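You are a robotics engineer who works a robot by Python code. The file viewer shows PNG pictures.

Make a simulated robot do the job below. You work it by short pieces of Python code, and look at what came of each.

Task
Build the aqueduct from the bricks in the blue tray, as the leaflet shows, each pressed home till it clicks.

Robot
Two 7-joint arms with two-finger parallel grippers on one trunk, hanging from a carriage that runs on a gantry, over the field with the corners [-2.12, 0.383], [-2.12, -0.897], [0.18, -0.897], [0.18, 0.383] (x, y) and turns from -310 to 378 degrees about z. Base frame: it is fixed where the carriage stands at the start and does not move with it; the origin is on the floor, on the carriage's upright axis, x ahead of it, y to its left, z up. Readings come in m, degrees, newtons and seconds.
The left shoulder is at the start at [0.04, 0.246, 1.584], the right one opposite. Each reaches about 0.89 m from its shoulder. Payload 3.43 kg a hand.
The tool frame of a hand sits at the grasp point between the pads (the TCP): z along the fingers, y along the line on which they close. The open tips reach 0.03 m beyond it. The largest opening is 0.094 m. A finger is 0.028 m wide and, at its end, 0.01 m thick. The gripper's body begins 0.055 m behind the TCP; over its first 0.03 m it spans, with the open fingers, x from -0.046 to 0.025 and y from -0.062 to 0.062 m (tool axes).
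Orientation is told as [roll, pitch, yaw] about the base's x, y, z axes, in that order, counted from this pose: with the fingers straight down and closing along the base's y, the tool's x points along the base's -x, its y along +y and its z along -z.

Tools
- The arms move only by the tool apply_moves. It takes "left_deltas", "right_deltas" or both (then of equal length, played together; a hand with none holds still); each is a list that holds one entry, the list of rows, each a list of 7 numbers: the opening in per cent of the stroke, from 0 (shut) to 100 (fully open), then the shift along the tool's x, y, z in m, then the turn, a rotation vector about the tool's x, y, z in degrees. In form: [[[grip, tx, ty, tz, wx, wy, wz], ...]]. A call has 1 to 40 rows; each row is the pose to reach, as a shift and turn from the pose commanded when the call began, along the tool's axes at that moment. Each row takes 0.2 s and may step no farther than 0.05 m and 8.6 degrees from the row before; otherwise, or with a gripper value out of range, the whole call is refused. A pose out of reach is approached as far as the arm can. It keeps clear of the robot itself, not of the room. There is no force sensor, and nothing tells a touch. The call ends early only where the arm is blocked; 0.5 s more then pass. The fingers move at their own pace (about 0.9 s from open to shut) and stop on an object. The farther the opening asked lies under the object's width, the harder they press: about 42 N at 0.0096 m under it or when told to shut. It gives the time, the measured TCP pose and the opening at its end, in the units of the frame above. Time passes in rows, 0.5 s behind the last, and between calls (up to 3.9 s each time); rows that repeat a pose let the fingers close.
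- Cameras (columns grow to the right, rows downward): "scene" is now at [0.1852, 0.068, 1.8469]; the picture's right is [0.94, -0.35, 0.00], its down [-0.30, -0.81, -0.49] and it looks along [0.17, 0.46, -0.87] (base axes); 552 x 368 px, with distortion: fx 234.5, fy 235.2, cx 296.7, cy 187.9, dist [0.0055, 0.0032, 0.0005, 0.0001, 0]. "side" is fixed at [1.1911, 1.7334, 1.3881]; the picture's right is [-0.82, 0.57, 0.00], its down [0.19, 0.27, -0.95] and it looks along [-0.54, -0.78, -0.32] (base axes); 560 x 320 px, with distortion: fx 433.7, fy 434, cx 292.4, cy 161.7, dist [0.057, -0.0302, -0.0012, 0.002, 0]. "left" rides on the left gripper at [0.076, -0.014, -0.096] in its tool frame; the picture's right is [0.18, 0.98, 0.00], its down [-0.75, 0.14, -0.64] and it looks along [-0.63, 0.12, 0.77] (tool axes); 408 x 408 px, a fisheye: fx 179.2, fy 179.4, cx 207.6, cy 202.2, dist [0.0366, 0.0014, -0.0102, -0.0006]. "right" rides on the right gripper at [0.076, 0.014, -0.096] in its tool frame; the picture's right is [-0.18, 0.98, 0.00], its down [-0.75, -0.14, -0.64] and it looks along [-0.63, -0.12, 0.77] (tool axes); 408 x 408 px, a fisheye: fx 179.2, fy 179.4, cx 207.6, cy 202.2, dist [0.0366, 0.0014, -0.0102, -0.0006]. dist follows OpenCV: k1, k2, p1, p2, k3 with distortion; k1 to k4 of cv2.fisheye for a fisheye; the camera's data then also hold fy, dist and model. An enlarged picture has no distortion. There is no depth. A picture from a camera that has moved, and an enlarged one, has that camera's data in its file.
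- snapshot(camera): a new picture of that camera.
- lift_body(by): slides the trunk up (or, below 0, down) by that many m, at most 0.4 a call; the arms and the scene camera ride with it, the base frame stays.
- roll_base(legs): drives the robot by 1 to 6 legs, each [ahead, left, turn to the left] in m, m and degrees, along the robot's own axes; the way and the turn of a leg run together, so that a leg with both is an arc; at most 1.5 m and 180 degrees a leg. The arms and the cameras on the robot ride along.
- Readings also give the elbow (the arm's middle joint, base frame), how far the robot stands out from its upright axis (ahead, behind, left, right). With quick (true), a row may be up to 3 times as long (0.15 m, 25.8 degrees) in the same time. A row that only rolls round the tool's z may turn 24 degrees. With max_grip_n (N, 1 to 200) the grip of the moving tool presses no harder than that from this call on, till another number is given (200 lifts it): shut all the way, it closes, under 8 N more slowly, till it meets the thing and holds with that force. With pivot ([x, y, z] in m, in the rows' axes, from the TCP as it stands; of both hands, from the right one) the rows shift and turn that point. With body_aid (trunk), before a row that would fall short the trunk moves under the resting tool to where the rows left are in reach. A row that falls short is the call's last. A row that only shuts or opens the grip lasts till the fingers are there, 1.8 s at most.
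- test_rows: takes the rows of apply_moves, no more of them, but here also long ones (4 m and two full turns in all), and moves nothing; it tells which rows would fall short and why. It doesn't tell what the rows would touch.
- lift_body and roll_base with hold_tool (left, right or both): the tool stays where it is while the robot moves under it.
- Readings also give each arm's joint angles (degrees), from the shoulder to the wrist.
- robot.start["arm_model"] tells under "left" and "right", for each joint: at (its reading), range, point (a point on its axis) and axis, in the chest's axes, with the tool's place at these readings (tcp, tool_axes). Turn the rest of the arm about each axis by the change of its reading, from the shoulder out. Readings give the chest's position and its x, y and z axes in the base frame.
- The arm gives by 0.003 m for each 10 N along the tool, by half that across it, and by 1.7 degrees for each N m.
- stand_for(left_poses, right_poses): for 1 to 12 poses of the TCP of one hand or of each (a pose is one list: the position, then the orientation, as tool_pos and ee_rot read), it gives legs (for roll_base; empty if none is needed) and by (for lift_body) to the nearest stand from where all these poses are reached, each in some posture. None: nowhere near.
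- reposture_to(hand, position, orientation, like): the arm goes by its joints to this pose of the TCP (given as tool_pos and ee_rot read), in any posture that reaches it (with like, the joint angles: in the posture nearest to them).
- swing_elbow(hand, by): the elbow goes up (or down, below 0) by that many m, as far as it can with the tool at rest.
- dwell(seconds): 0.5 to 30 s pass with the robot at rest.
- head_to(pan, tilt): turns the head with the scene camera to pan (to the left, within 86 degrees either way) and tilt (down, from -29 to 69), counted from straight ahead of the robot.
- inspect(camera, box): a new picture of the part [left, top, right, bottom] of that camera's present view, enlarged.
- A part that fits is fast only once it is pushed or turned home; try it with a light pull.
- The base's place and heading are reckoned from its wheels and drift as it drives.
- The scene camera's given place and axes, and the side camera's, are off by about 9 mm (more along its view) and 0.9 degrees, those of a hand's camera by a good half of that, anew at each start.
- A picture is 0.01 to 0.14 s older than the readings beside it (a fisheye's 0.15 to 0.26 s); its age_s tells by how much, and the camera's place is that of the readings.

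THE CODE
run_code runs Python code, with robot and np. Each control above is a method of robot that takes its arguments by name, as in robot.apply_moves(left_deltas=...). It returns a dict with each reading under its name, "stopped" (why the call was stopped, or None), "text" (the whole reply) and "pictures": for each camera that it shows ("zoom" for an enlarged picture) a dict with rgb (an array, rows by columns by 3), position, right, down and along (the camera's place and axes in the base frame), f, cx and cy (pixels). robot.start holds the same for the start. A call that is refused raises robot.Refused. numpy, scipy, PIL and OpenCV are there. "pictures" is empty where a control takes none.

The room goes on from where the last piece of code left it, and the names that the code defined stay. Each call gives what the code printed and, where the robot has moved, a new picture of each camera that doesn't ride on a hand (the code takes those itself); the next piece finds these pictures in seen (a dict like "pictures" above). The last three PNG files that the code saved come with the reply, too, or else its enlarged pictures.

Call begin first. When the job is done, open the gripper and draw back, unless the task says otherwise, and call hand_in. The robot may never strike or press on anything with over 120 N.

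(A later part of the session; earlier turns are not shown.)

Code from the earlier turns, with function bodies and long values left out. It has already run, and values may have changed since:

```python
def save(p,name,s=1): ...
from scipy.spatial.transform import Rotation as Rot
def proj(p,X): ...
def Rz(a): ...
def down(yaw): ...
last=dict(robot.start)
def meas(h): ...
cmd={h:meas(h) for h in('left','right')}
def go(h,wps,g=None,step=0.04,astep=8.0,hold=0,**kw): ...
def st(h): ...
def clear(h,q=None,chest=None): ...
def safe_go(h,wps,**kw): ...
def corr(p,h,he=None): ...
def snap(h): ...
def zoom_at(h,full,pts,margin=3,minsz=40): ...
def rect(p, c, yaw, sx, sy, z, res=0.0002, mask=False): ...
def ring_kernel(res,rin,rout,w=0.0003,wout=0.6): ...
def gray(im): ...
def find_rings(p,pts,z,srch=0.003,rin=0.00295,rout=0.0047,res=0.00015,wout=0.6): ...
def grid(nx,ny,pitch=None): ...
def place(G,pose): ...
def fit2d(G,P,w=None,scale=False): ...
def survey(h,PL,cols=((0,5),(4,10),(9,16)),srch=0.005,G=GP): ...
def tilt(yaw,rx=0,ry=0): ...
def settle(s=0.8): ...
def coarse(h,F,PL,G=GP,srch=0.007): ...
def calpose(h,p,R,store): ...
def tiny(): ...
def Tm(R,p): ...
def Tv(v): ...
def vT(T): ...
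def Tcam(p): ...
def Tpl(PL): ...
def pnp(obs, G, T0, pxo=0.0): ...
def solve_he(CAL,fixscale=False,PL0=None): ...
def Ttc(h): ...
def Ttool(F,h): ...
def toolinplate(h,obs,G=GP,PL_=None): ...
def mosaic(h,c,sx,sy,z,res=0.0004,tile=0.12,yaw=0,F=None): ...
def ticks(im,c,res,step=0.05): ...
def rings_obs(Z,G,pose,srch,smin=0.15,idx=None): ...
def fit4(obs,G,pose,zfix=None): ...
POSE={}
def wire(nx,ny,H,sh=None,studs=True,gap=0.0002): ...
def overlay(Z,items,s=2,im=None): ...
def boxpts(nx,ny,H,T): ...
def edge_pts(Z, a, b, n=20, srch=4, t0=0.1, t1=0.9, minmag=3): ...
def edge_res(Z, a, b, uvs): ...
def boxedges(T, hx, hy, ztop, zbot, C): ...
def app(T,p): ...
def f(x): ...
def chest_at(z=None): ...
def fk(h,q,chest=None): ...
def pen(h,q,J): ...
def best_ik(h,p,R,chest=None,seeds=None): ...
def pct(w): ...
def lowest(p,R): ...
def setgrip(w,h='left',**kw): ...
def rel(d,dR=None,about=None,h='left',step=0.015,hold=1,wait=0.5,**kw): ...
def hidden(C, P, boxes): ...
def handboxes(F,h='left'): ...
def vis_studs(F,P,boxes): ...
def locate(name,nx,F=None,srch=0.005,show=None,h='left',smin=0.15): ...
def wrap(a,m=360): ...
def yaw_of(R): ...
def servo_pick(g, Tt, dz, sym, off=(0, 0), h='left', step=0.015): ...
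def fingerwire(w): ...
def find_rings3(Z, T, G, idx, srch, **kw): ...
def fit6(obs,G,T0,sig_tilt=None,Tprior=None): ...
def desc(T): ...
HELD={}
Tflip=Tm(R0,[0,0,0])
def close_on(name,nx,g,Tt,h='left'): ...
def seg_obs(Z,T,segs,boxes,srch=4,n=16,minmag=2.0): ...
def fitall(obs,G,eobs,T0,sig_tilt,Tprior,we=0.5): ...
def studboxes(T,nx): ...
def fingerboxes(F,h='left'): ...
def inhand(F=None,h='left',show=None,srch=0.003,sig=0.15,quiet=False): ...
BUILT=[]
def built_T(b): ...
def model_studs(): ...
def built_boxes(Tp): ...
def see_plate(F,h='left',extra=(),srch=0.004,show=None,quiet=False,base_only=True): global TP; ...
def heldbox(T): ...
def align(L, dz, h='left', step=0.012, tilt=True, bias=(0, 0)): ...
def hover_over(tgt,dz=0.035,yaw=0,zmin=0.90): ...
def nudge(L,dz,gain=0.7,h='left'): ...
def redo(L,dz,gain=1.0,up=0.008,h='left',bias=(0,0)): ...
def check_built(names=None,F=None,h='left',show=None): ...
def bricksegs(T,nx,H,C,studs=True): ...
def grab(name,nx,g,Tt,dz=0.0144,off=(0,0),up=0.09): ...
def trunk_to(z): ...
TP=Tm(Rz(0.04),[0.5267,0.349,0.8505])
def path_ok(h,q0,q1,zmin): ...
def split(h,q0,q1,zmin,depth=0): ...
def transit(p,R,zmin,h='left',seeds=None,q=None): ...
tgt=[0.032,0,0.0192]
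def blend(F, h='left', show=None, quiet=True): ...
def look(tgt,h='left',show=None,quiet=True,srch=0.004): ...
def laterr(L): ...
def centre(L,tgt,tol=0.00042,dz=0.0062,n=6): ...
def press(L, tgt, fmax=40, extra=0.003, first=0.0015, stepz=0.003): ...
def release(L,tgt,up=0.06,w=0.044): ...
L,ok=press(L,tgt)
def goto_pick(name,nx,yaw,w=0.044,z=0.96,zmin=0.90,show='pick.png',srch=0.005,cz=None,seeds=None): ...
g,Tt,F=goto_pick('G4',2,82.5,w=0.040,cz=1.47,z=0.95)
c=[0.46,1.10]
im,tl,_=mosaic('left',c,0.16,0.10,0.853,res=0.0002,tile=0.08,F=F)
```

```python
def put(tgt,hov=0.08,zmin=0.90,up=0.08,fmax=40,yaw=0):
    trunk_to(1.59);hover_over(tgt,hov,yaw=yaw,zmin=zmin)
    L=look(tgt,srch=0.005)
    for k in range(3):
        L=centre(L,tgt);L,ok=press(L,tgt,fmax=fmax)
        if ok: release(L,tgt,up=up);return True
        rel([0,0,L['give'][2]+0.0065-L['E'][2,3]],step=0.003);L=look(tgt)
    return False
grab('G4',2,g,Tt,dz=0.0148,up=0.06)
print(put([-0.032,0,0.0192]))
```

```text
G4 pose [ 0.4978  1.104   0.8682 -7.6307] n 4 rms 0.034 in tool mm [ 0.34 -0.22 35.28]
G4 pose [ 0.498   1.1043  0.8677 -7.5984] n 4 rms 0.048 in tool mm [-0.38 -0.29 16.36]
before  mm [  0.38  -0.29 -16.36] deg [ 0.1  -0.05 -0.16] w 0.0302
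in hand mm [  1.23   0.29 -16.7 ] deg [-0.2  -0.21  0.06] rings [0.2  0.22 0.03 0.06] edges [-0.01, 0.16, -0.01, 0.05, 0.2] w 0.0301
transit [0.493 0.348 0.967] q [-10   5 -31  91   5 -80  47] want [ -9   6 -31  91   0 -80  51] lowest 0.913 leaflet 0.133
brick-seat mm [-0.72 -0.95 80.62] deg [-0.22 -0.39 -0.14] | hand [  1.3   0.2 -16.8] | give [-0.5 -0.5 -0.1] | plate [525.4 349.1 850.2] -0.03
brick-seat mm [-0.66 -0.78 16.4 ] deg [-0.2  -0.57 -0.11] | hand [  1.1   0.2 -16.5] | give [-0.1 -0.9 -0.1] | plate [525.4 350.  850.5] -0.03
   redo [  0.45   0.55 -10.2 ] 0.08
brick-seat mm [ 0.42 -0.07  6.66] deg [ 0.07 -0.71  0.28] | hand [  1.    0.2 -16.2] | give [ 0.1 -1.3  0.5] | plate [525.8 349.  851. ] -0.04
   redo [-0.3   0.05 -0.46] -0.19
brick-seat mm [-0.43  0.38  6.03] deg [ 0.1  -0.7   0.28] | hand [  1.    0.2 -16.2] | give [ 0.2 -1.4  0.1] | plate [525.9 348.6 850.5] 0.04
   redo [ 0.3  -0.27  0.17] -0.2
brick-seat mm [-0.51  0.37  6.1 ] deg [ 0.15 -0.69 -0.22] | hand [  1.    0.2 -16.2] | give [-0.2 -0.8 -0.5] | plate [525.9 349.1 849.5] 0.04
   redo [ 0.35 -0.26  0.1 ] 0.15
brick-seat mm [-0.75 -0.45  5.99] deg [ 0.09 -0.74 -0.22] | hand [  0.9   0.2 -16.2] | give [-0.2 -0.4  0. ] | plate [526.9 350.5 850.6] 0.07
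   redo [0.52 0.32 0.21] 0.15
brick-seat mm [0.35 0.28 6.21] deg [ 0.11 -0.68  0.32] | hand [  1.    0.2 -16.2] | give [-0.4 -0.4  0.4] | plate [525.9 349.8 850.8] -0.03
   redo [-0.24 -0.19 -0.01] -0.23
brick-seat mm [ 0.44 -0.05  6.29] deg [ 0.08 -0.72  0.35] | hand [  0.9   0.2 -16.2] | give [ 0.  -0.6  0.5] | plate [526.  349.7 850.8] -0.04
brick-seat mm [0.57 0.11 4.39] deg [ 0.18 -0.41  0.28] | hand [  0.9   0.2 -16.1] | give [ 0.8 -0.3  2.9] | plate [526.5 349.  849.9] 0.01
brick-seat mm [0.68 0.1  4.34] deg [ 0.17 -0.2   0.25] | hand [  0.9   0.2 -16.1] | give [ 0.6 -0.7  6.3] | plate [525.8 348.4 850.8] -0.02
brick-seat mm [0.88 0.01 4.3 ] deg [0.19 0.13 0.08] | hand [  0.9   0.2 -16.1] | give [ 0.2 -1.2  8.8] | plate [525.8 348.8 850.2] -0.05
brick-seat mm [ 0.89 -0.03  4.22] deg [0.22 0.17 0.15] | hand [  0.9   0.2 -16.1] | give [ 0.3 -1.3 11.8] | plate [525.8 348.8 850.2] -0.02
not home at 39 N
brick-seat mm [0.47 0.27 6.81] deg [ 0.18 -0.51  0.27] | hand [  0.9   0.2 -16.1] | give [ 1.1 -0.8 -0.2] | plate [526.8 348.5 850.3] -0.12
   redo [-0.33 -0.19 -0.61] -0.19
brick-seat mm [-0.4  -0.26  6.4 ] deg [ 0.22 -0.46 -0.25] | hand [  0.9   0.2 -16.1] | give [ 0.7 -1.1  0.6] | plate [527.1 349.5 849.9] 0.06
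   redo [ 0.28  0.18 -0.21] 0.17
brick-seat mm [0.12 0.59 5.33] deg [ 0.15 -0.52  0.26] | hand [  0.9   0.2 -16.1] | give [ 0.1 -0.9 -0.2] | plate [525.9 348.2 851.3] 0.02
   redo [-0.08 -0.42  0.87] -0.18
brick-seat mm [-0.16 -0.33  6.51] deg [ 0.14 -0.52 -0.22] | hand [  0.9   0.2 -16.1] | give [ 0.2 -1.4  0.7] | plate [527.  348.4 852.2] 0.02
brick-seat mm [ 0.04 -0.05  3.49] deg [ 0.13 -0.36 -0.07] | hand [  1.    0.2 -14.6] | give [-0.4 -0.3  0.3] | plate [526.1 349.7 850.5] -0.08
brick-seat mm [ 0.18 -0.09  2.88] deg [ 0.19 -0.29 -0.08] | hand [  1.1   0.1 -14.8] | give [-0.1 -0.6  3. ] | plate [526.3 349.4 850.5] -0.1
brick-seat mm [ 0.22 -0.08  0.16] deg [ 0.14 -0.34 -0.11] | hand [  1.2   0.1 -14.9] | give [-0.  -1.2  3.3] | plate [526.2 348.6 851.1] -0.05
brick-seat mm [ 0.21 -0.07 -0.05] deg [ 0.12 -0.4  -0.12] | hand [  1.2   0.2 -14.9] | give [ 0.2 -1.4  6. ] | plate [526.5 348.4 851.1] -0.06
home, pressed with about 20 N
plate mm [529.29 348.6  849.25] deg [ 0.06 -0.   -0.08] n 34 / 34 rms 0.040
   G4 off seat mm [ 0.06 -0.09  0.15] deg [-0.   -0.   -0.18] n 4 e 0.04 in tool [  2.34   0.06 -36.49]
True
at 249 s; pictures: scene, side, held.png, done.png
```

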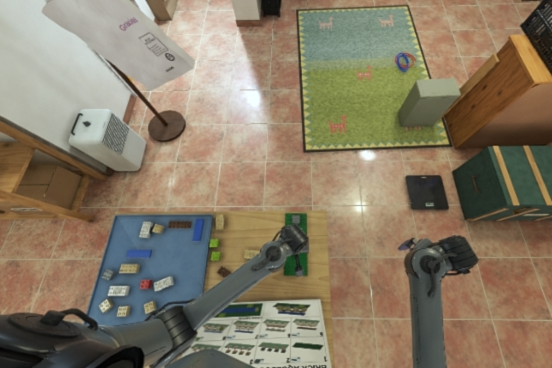

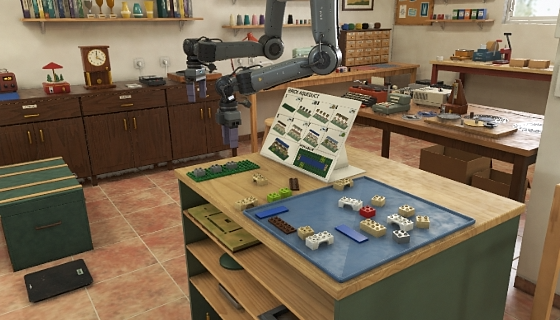

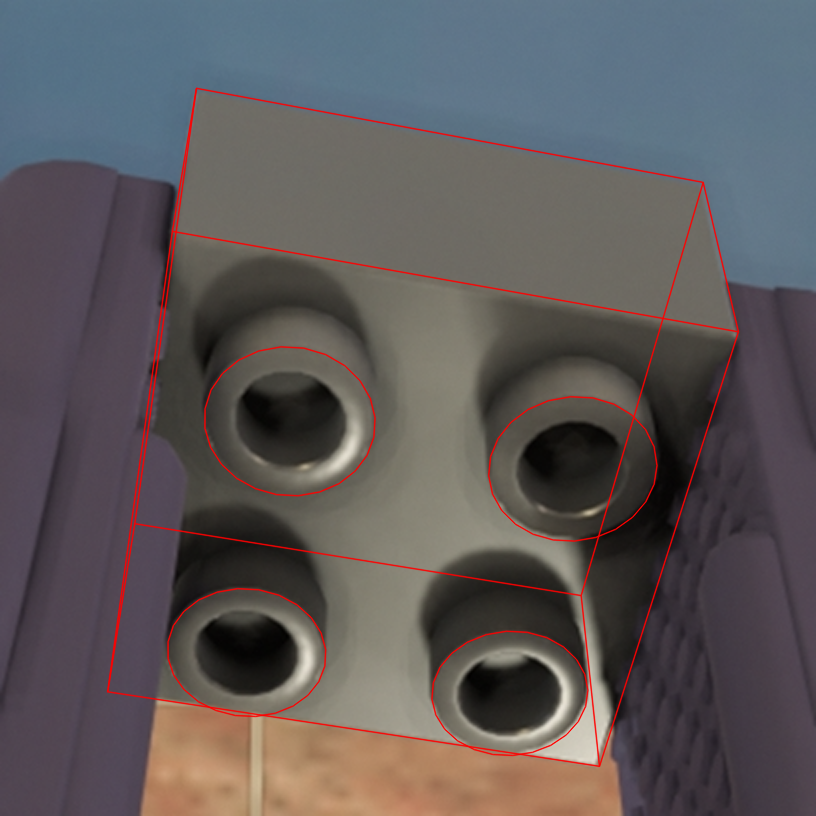

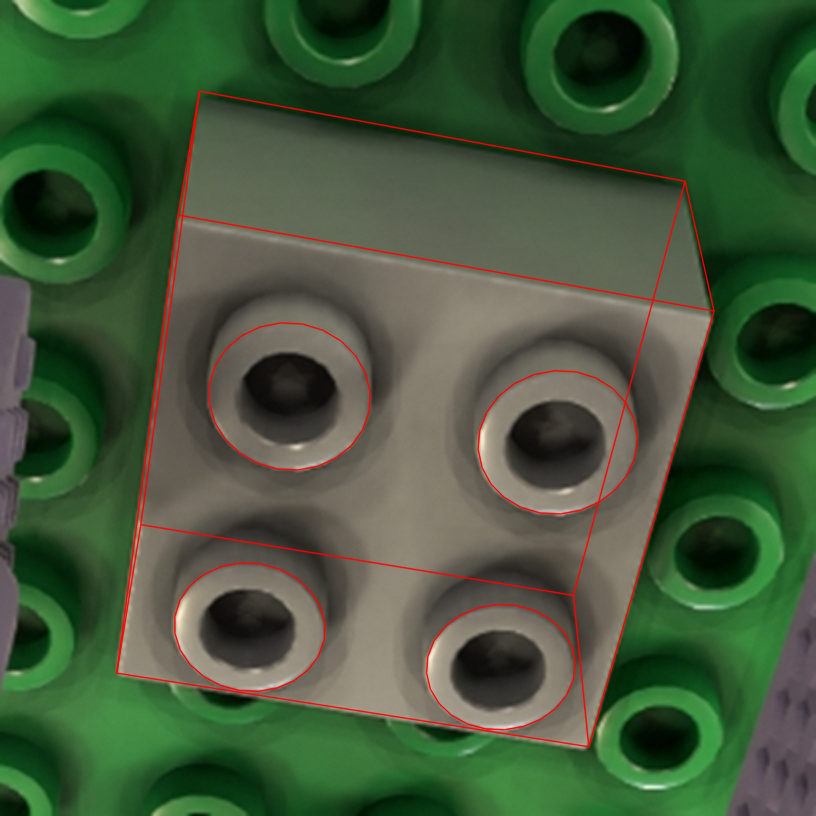

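```python
def redo(L,dz,gain=1.0,up=0.008,h='left',bias=(0,0)):
    E=L['E'];Rp=L['Tp'][:3,:3];e=Rot.from_matrix(E[:3,:3]).as_rotvec()
    d=Rp@np.array([-gain*(E[0,3]-bias[0]),-gain*(E[1,3]-bias[1]),dz-E[2,3]])
    ed=np.degrees(e);th=0.3 if HELD['nx']==2 else 0.15
    w=np.array([ed[0]*0.7*(abs(ed[0])>0.3),ed[1]*0.7*(abs(ed[1])>th),ed[2]*(0.5 if abs(ed[2])<0.4 else 0.9)])
    dR=Rot.from_rotvec(-Rp@w,degrees=True).as_matrix();p,R=cmd[h];about=p+(L['Tb'][:3,3]-L['Tt'][:3,3])
    p2=about+dR@(p-about)+d;R2=dR@R
    go(h,[(p2+[0,0,up],R2),(p2+[0,0,up],R2),(p2,R2)],step=0.003,hold=1);settle(0.5)
def centre(L,tgt,tol=0.00045,dz=0.0060,n=5):
    if L['E'][2,3]>0.02:
        align(L,0.016,tilt=True);L=look(tgt)
    for i in range(n):
        redo(L,dz,gain=0.9 if laterr(L)>0.0012 else 0.5);L=look(tgt)
        if laterr(L)<tol: break
    return L
def press(L,tgt,fmax=40,extra=0.003,first=0.0025,stepz=0.003):
    rel([0,0,first-L['E'][2,3]],step=0.0015);L=look(tgt)
    for k in range(3):
        if L['E'][2,3]<0.0038: break
        d=-L['Tp'][:3,:3]@[L['E'][0,3],L['E'][1,3],0];n=np.linalg.norm(d)
        print('   on the studs: slide by',np.round(d*1000,2))
        dz=-0.0007 if L['give'][2]<0.001 else 0
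        p,R=cmd['left'];u=d/n*0.0004
        go('left',[(p+d+u+[0,0,dz],R),(p+d+u+[0,0,dz],R),(p+d*0.7+[0,0,dz],R)],hold=1);settle(0.5);L=look(tgt)
    if L['E'][2,3]>0.0039: print('rests on the studs');return L,False
    while L['E'][2,3]>0.0006:
        if L['give'][2]/0.0003+stepz/0.0003>fmax+5: print('not home at %.0f N'%(L['give'][2]/0.0003));return L,False
        rel([0,0,-stepz],step=0.002);L=look(tgt)
    rel([0,0,-max(extra,0.0078-L['give'][2])],step=0.002);L=look(tgt);print('home, pressed with about %.0f N'%(L['give'][2]/0.0003))
    return L,True
g,Tt,F=goto_pick('G3',2,70.3,w=0.040,cz=1.47,z=0.95)
grab('G3',2,g,Tt,dz=0.0148,up=0.06)
print(put([-0.096,0,0.0192]))
```

```text
transit [0.408 1.089 1.07 ] q [ -3  19 100  72 -10 -92   1] want [ -3  19  98  72   0 -92  -7] lowest 0.922 leaflet 0.134
G3 pose [  0.4069   1.0891   0.8669 -19.7316] n 4 rms 0.001 in tool mm [-2.35  0.14 83.39]
Traceback (most recent call last):
  File "code46", line 33, in <module>
    grab('G3',2,g,Tt,dz=0.0148,up=0.06)
    ~~~~^^^^^^^^^^^^^^^^^^^^^^^^^^^^^^^
  File "code39", line 14, in grab
    servo_pick(g,Tt,0.037,sym,off);g,Tt,F=locate(name,nx,srch=0.003)
                                          ~~~~~~^^^^^^^^^^^^^^^^^^^^
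  File "code28", line 50, in locate
    if len(obs)<3: save(Z,'fail.png',2);raise RuntimeError('few studs %d of %d'%(len(obs),len(idx)))
                                        ^^^^^^^^^^^^^^^^^^^^^^^^^^^^^^^^^^^^^^^^^^^^^^^^^^^^^^^^^^^^
RuntimeError: few studs 2 of 4
at 260 s; pictures: scene, side, pick.png, fail.png
```

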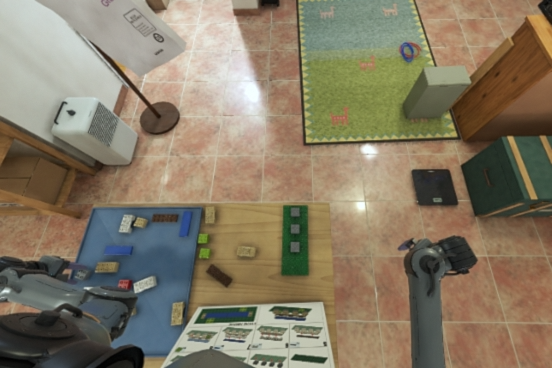

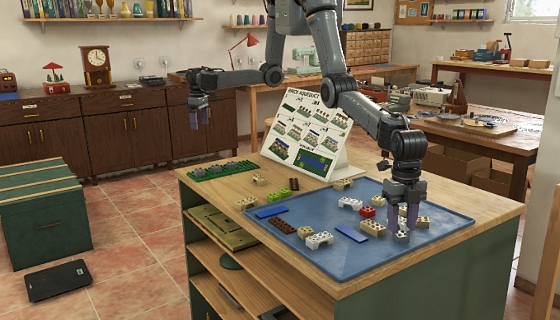

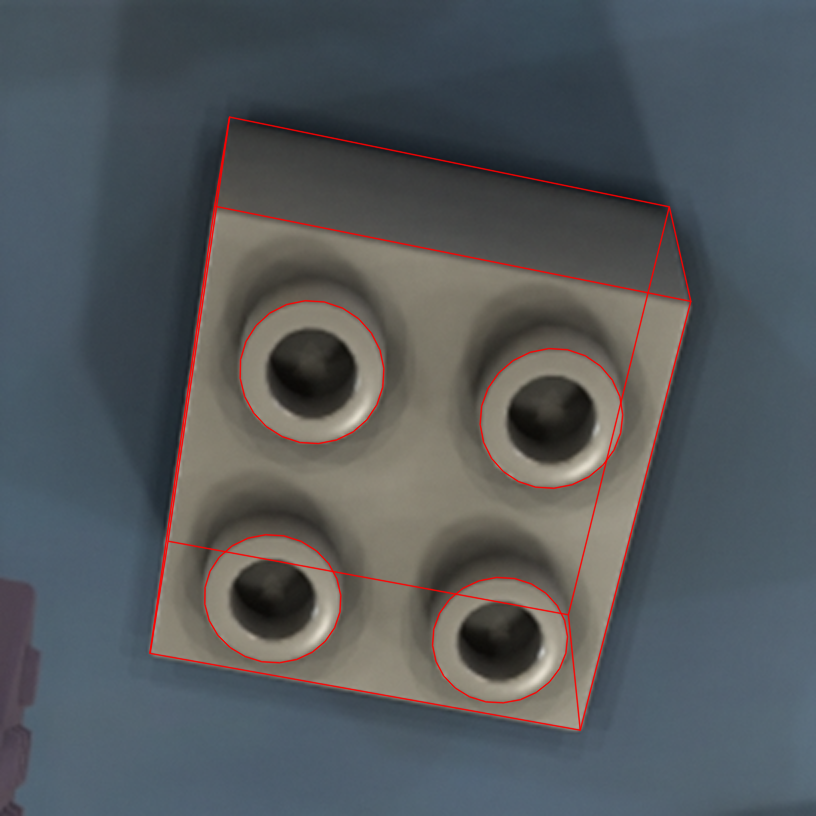

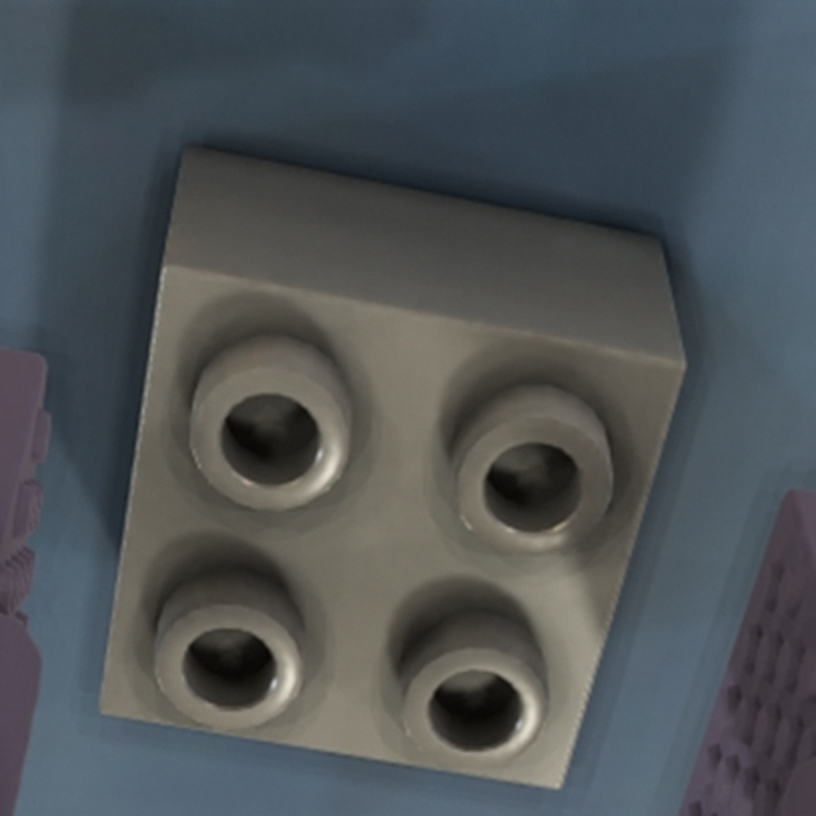

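```python
print(POSE['G3']);st('left')
g,Tt,F=locate('G3',2,srch=0.005,show='pick.png');print(Tt[:3,3])
settle(1);g,Tt,F=locate('G3',2,srch=0.005);print(Tt[:3,3]);st('left')
```

```text
[  0.4069   1.0891   0.8669 -19.7316]
left pos [0.4081 1.0905 0.904 ] rpy [-0.3 -0.1 70.2] err mm [ 0.2 -1.5  0.2] w 0.0402 q [-4.3, 20.8, 99.5, 62.0, -10.1, -83.0, 1.8] elb [0.323, 0.7485, 1.1686]
G3 pose [  0.4084   1.0913   0.8686 -19.7725] n 4 rms 0.036 in tool mm [-0.57  0.21 36.2 ]
[0.4082 1.0906 0.9048]
G3 pose [  0.4084   1.0913   0.8685 -19.7649] n 4 rms 0.037 in tool mm [-0.55  0.29 36.23]
[0.4082 1.0906 0.9047]
left pos [0.4081 1.0905 0.904 ] rpy [-0.3 -0.1 70.2] err mm [ 0.2 -1.5  0.2] w 0.0402 q [-4.3, 20.8, 99.5, 62.0, -10.2, -83.0, 1.8] elb [0.323, 0.7485, 1.1686]
at 261 s; pictures: scene, side, pick.png
```

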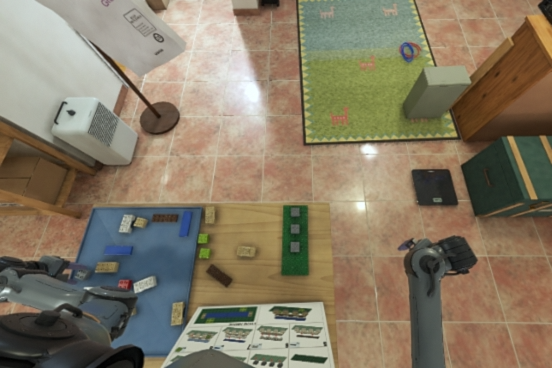

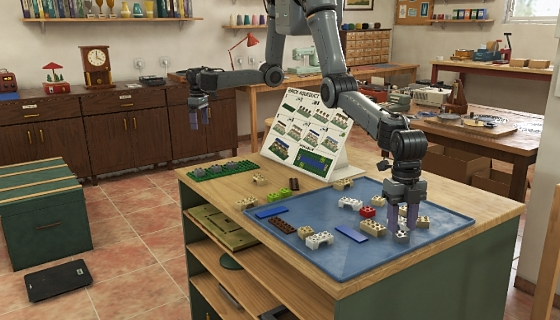

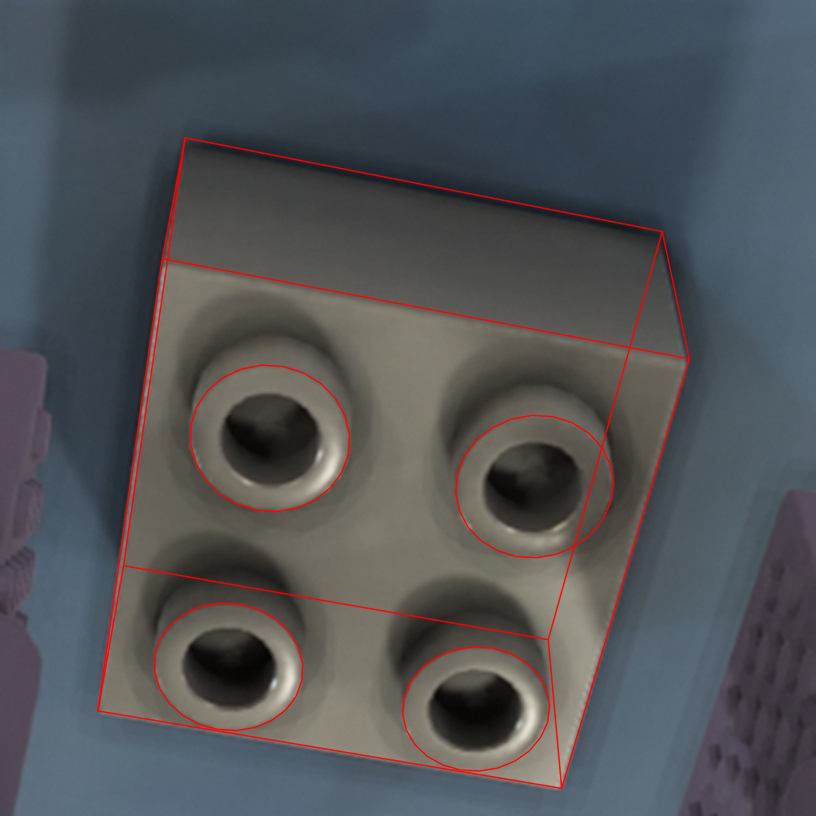

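```python
def blend(F,h='left',show=None,quiet=True):
    return inhand(F,h,show=show,quiet=quiet,srch=0.003)[0]
def grab(name,nx,g,Tt,dz=0.0144,off=(0,0),up=0.09):
    sym=90 if nx==2 else 180
    if Tt[2,3]-g[2]>0.042: servo_pick(g,Tt,0.037,sym,off);g,Tt,F=locate(name,nx,srch=0.005)
    servo_pick(g,Tt,dz,sym,off,step=0.008);g,Tt,F=locate(name,nx,srch=0.005)
    close_on(name,nx,g,Tt);print('before ',desc(Tflip@HELD['T']),'w',last['left_width'])
    if not 0.028<last['left_width']<0.033: raise RuntimeError('grip width')
    rel([0,0,0.012],step=0.004,wait=0,hold=0);rel([0,0,up-0.012],step=0.025)
    inhand(show='held.png')
def put(tgt,hov=0.08,zmin=0.90,up=0.08,fmax=40,yaw=0):
    trunk_to(1.59);hover_over(tgt,hov,yaw=yaw,zmin=zmin)
    L=look(tgt,srch=0.006)
    for k in range(3):
        L=centre(L,tgt);L,ok=press(L,tgt,fmax=fmax)
        if ok: release(L,tgt,up=up);return True
        rel([0,0,L['give'][2]+0.0065-L['E'][2,3]],step=0.003);L=look(tgt)
    return False
look.__defaults__=('left',None,True,0.0055)
see_plate.__defaults__=('left',(),0.0055,None,False,True)
grab('G3',2,g,Tt,dz=0.0144,up=0.06)
print(put([-0.096,0,0.0192]))
```

```text
G3 pose [  0.4077   1.0912   0.8685 -19.881 ] n 4 rms 0.057 in tool mm [ 0.43  0.32 15.38]
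before  mm [ -0.43   0.32 -15.38] deg [-0.21 -0.07 -0.02] w 0.0303
in hand mm [ -0.01   0.24 -15.46] deg [-0.38 -0.4   0.49] rings [0.14 0.15 0.08 0.06] edges [-0.02, 0.22, 0.01, -0.04, 0.11] w 0.0303
transit [0.433 0.348 0.964] q [-12  11 -40  96   1 -79  61] want [-13  11 -40  96   1 -79  60] lowest 0.918 leaflet 0.120
brick-seat mm [ 0.37 -0.82 78.77] deg [-0.   -0.33  0.26] | hand [ -0.    0.2 -15.3] | give [ 0.7 -0.7 -0.2] | plate [529.5 348.4 850.4] -0.06
Traceback (most recent call last):
  File "code48", line 16, in put
    L=centre(L,tgt);L,ok=press(L,tgt,fmax=fmax)
  File "code46", line 12, in centre
    align(L,0.016,tilt=True);L=look(tgt)
                               ~~~~^^^^^
  File "code43", line 11, in look
    Tp=see_plate(F,h,heldbox(Tb),quiet=quiet,srch=srch,show=('p_'+show if show else None))
  File "code32", line 37, in see_plate
    if len(obs)<8: raise RuntimeError('few plate studs %d'%len(obs))
                   ^^^^^^^^^^^^^^^^^^^^^^^^^^^^^^^^^^^^^^^^^^^^^^^^^
RuntimeError: few plate studs 7
at 276 s; pictures: scene, side, held.png
```

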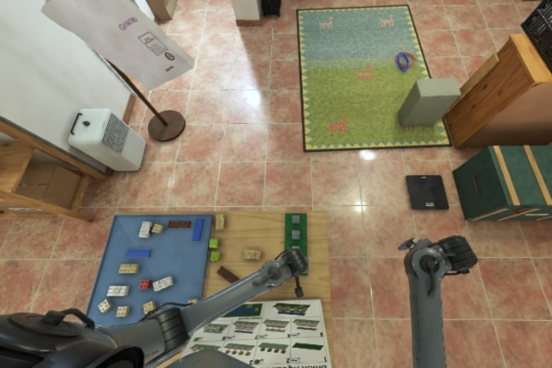

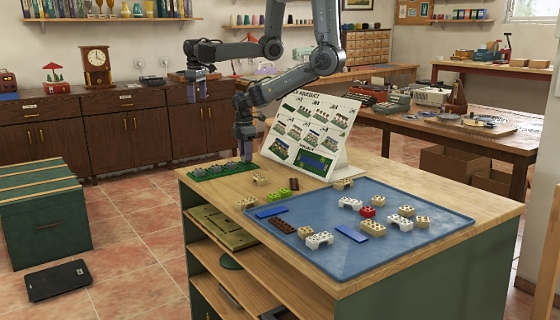

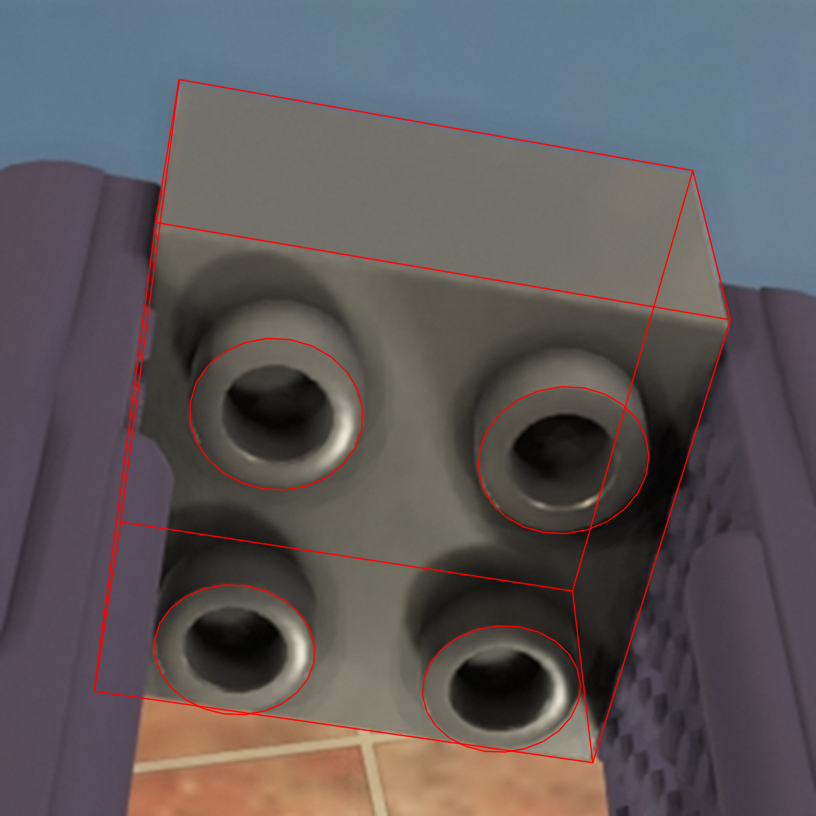

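```python
def see_plate(F,h='left',extra=(),srch=0.0055,show=None,quiet=False,base_only=True):
    global TP
    T=TP.copy();G=model_studs()
    if base_only: G=G[G[:,2]<0.001]
    idx=vis_studs(F,app(T,G),fingerboxes(F,h)+built_boxes(T)+list(extra))
    P=app(T,G[idx]);C=np.array(F['position'])
    el=np.degrees(np.arctan2(C[2]-P[:,2],np.hypot(*(P-C)[:,:2].T)));idx=idx[el>30]
    uv=proj(F,app(T,G[idx]));groups=[np.arange(len(idx))];done=[]
    while groups:
        g=groups.pop();sp=np.ptp(uv[g],axis=0)
        if sp.max()>115 and len(g)>4:
            a=sp.argmax();m=(uv[g,a].max()+uv[g,a].min())/2;groups+=[g[uv[g,a]<=m],g[uv[g,a]>m]]
        else: done.append(g)
    done=sorted(done,key=len,reverse=True)[:4]
    Zs=[(zoom_at(h,F,app(T,G[idx[g]]),margin=14),idx[g]) for g in done]
    for it in range(2):
        obs=[]
        for Z,ii in Zs: obs+=[o for o in find_rings3(Z,T,G,ii,srch if it==0 else 0.001) if o['s']>0.25]
        if len(obs)<5: raise RuntimeError('few plate studs %d'%len(obs))
        sg=0.3 if len(obs)>15 else 0.1
        T,e=fit6(obs,G,T,sg,np.eye(4))
        good=e<max(0.12,np.median(e)*3);obs=[o for o,k in zip(obs,good) if k];T,e=fit6(obs,G,T,sg,np.eye(4))
    if not quiet: print('plate',desc(T),'n',len(obs),'/',len(idx),'rms %.3f'%np.sqrt((e**2).mean()))
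    if np.sqrt((e**2).mean())>0.15 or np.ptp(G[[o['i'] for o in obs]],axis=0).max()<0.045: raise RuntimeError('bad plate fit')
    TP=T
    if show:
        t=np.linspace(0,2*np.pi,17);L=[G[o['i']]+np.c_[0.0047*np.cos(t),0.0047*np.sin(t),0*t] for o in obs]
        save(overlay(F,[(L,T,(255,255,0))],2.5),show)
    return T
tgt=[-0.096,0,0.0192]
L=look(tgt,show='a.png',quiet=False)
```

```text
in hand mm [ -0.04   0.15 -15.26] deg [-0.16 -0.36  0.43] rings [0.14 0.08 0.04 0.12] edges [-0.07, 0.24, 0.03, -0.05, 0.03] w 0.0303
plate mm [528.16 348.53 850.48] deg [-0.01  0.   -0.09] n 7 / 7 rms 0.017
brick-seat mm [ 0.2   0.38 16.78] deg [-0.01  0.09 -0.28] | hand [ -0.    0.2 -15.3] | give [ 1.1 -0.5  0.7] | plate [528.2 348.5 850.5] -0.09
at 276 s; pictures: a.png, p_a.png
```

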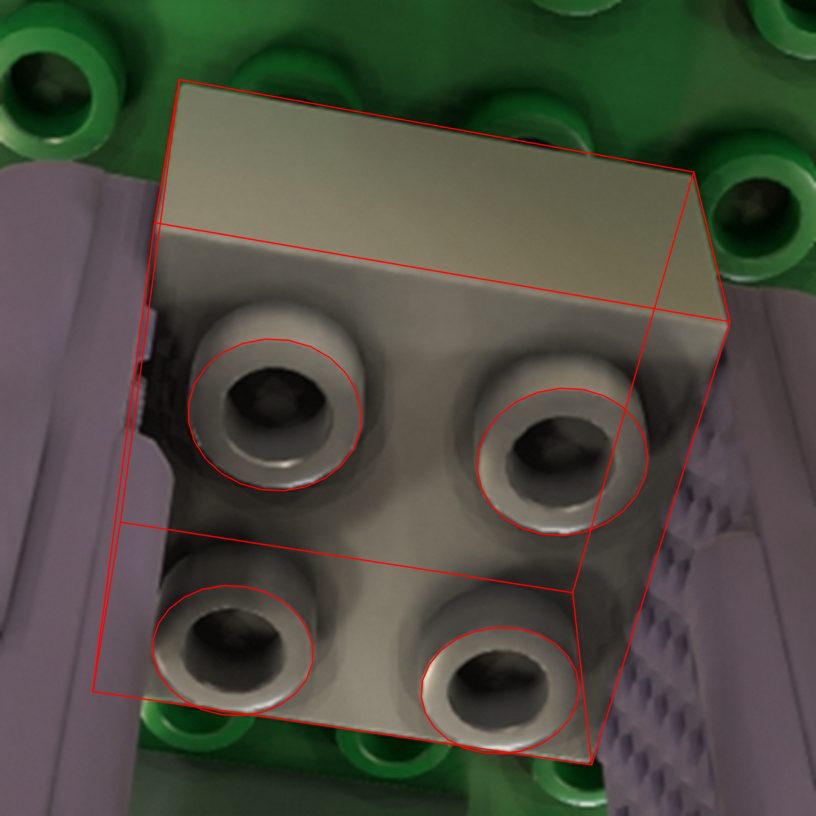

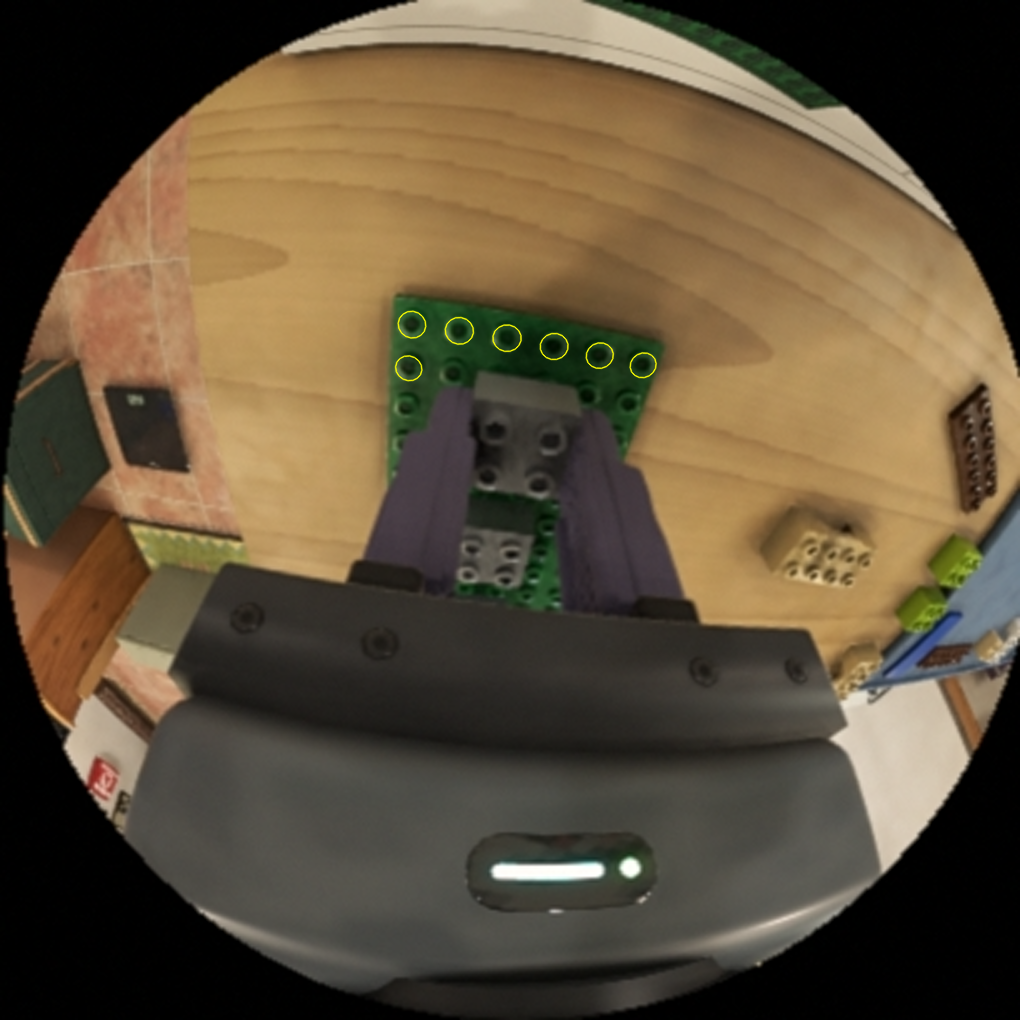

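```python
def seat(L,tgt,up=0.08,fmax=40,**kw):
    for k in range(3):
        L=centre(L,tgt);L,ok=press(L,tgt,fmax=fmax)
        if ok: release(L,tgt,up=up,**kw);return True
        rel([0,0,L['give'][2]+0.0065-L['E'][2,3]],step=0.003);L=look(tgt)
    return False
def put(tgt,hov=0.08,zmin=0.90,up=0.08,fmax=40,yaw=0):
    trunk_to(1.59);hover_over(tgt,hov,yaw=yaw,zmin=zmin)
    return seat(look(tgt,srch=0.006),tgt,up,fmax)
print(seat(L,tgt))
z=robot.inspect(camera='side',box=[178,140,271,193]);save(z['pictures']['zoom'],'z1.png',2)
```

```text
brick-seat mm [ 0.1  -0.81  5.47] deg [ 0.04  0.15 -0.25] | hand [ -0.1   0.1 -15.2] | give [ 0.6 -1.3  0.4] | plate [527.1 348.4 851. ] -0.21
brick-seat mm [0.15 0.07 5.36] deg [ 0.03  0.08 -0.26] | hand [ -0.1   0.1 -15.2] | give [ 1.2 -0.8 -0.4] | plate [528.9 349.4 850.6] 0.04
brick-seat mm [ 0.2  -0.06  3.53] deg [ 0.06  0.04 -0.11] | hand [ -0.1   0.1 -15.2] | give [ 1.  -0.9  0.7] | plate [528.3 348.4 849.9] -0.23
brick-seat mm [ 0.24 -0.19  2.52] deg [ 0.29  0.15 -0.09] | hand [ -0.1   0.2 -15.2] | give [ 1.3 -0.8  2.7] | plate [528.6 348.1 850.7] -0.19
brick-seat mm [ 0.28 -0.16  0.33] deg [ 0.23  0.07 -0.1 ] | hand [ -0.    0.2 -15.3] | give [ 1.2 -0.8  4.1] | plate [528.8 348.8 851.2] -0.22
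brick-seat mm [ 0.2  -0.09  0.25] deg [ 0.03 -0.11 -0.09] | hand [ -0.1   0.2 -15.3] | give [ 0.9 -1.   7. ] | plate [528.3 348.4 850. ] -0.14
home, pressed with about 23 N
plate mm [528.43 347.63 850.72] deg [ 0.05  0.03 -0.2 ] n 10 / 10 rms 0.036
   G3 off seat mm [ 0.25 -0.02  0.14] deg [-0.   -0.   -0.24] n 4 e 0.03 in tool [  0.12   0.05 -36.07]
True
at 291 s; pictures: scene, side, done.png, z1.png
```

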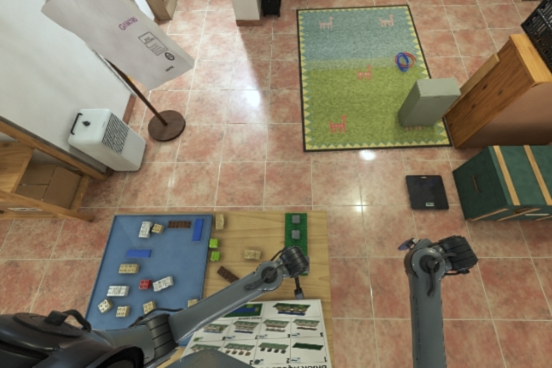

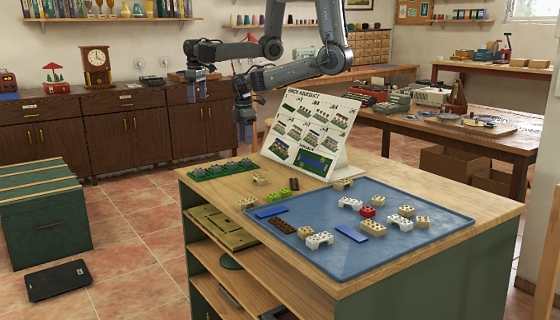

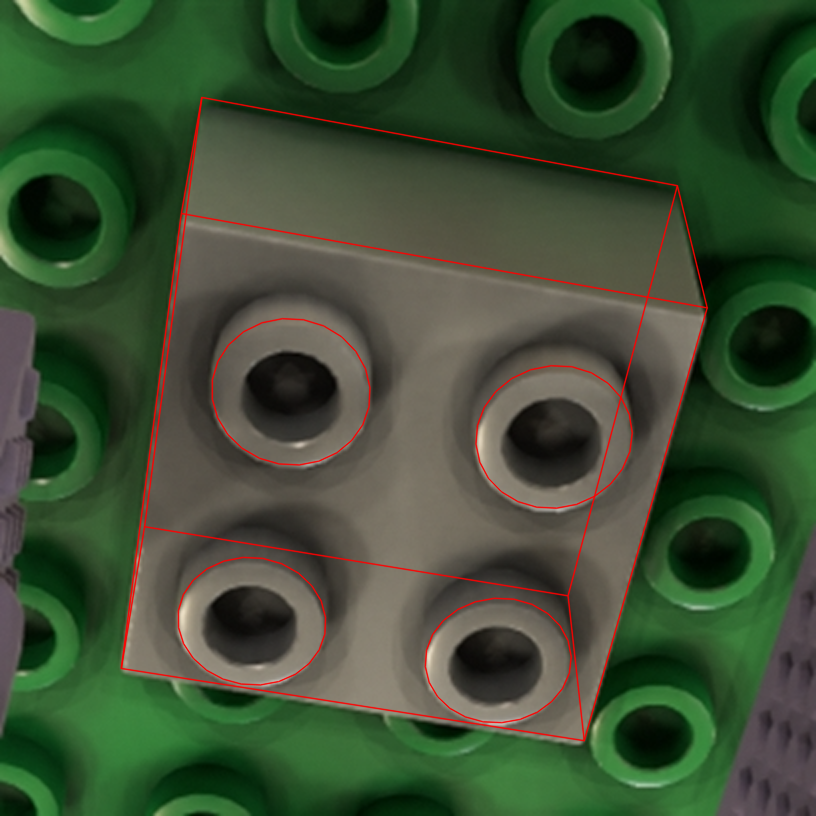

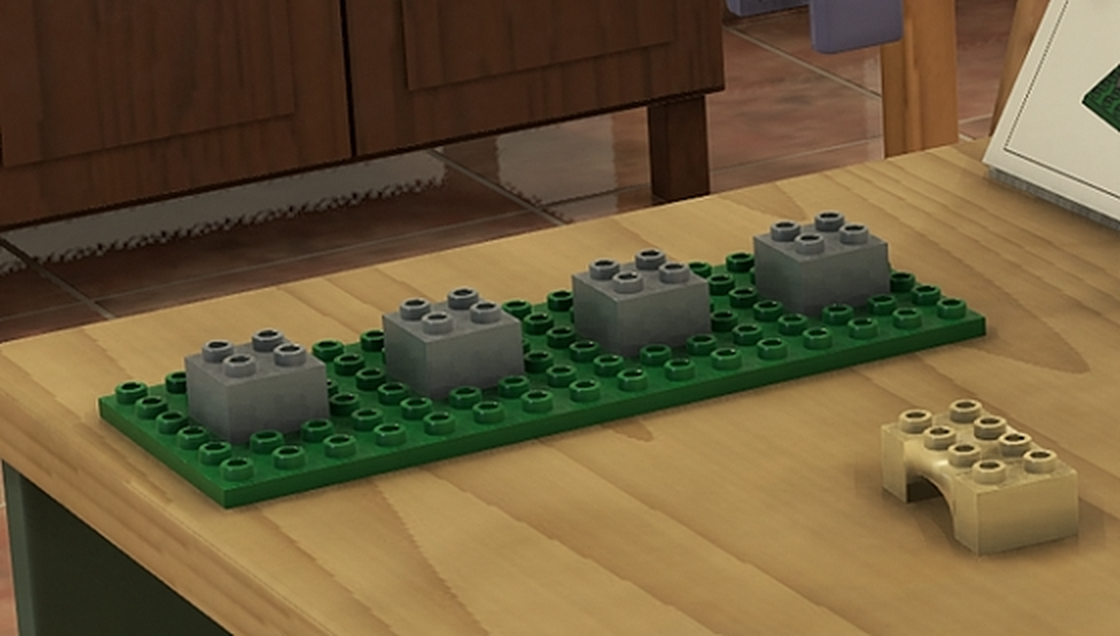

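```python
g,Tt,F=goto_pick('T1',2,78.3,w=0.040,cz=1.55,z=0.95)
grab('T1',2,g,Tt,dz=0.0135,up=0.08)
print(put([0.096,0,0.0384],hov=0.06,zmin=0.915,up=0.07))
```

```text
transit [0.589 0.934 0.986] q [  4  10  69  71   0 -82  29] want [  4  10  69  71   0 -82  29] lowest 0.924 leaflet 0.119
T1 pose [  0.5877   0.933    0.8688 -11.7555] n 4 rms 0.005 in tool mm [-0.72 -0.6  82.74]
T1 pose [  0.5887   0.9339   0.8684 -11.6833] n 4 rms 0.038 in tool mm [ 0.03  0.51 35.38]
T1 pose [  0.5892   0.9327   0.8668 -11.6788] n 4 rms 0.055 in tool mm [-0.59 -0.05 14.45]
before  mm [  0.59  -0.05 -14.45] deg [-0.17 -0.16 -0.19] w 0.0305
in hand mm [  0.75   0.31 -14.52] deg [-0.13 -0.42  0.48] rings [0.14 0.18 0.05 0.05] edges [-0.16, 0.21, 0.01, -0.05, 0.22] w 0.0305
transit [0.624 0.347 0.964] q [  7   2 -18  73 -20 -78  57] want [  7   3 -18  73 -24 -78  61] lowest 0.934 leaflet 0.199
brick-seat mm [-0.45 -0.85 59.71] deg [-0.11 -0.29 -0.38] | hand [  0.9   0.2 -14.7] | give [-0.1 -0.4 -0. ] | plate [528.  347.8 850.9] -0.26
brick-seat mm [-0.31  2.22 16.22] deg [-0.1  -0.37  0.16] | hand [  0.9   0.2 -14.6] | give [ 0.2  2.3 -0.2] | plate [528.8 348.  850.8] -0.14
brick-seat mm [ 0.43 -1.56  6.49] deg [-0.07  0.17  0.16] | hand [  0.9   0.2 -14.7] | give [ 0.1 -0.3  0.8] | plate [528.7 346.5 850.6] -0.27
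brick-seat mm [ 0.12 -0.65  5.67] deg [-0.05  0.19  0.14] | hand [  0.9   0.2 -14.7] | give [ 0.9 -1.   0.8] | plate [528.5 347.  851.5] -0.11
brick-seat mm [-0.08  0.15  5.76] deg [-0.07  0.16  0.14] | hand [  0.9   0.2 -14.7] | give [ 0.3 -0.   0.3] | plate [528.5 347.8 849.9] -0.25
brick-seat mm [0.49 0.12 3.25] deg [-0.11  0.15  0.02] | hand [  0.9   0.2 -14.7] | give [1.5 0.5 1. ] | plate [528.4 347.7 850.7] -0.11
brick-seat mm [0.51 0.04 2.56] deg [-0.01  0.17  0.03] | hand [  0.9   0.2 -14.7] | give [ 1.1 -0.3  3.1] | plate [528.5 347.2 851.5] -0.09
brick-seat mm [ 0.51  0.   -0.27] deg [0.1  0.11 0.06] | hand [  0.9   0.2 -14.8] | give [0.5 0.4 3.8] | plate [527.7 348.4 850.7] -0.08
brick-seat mm [ 0.59  0.03 -0.37] deg [0.03 0.22 0.07] | hand [  0.9   0.2 -14.8] | give [ 0.8 -0.5  7.8] | plate [527.8 347.  850.8] -0.12
home, pressed with about 26 N
plate mm [527.54 346.73 850.35] deg [ 0.03  0.16 -0.1 ] n 34 / 36 rms 0.069
   T1 off seat mm [ 0.09 -0.03  0.12] deg [-0.   -0.   -0.04] n 4 e 0.03 in tool [  0.96  -0.04 -36.35]
True
at 329 s; pictures: scene, side, pick.png, held.png, done.png
```

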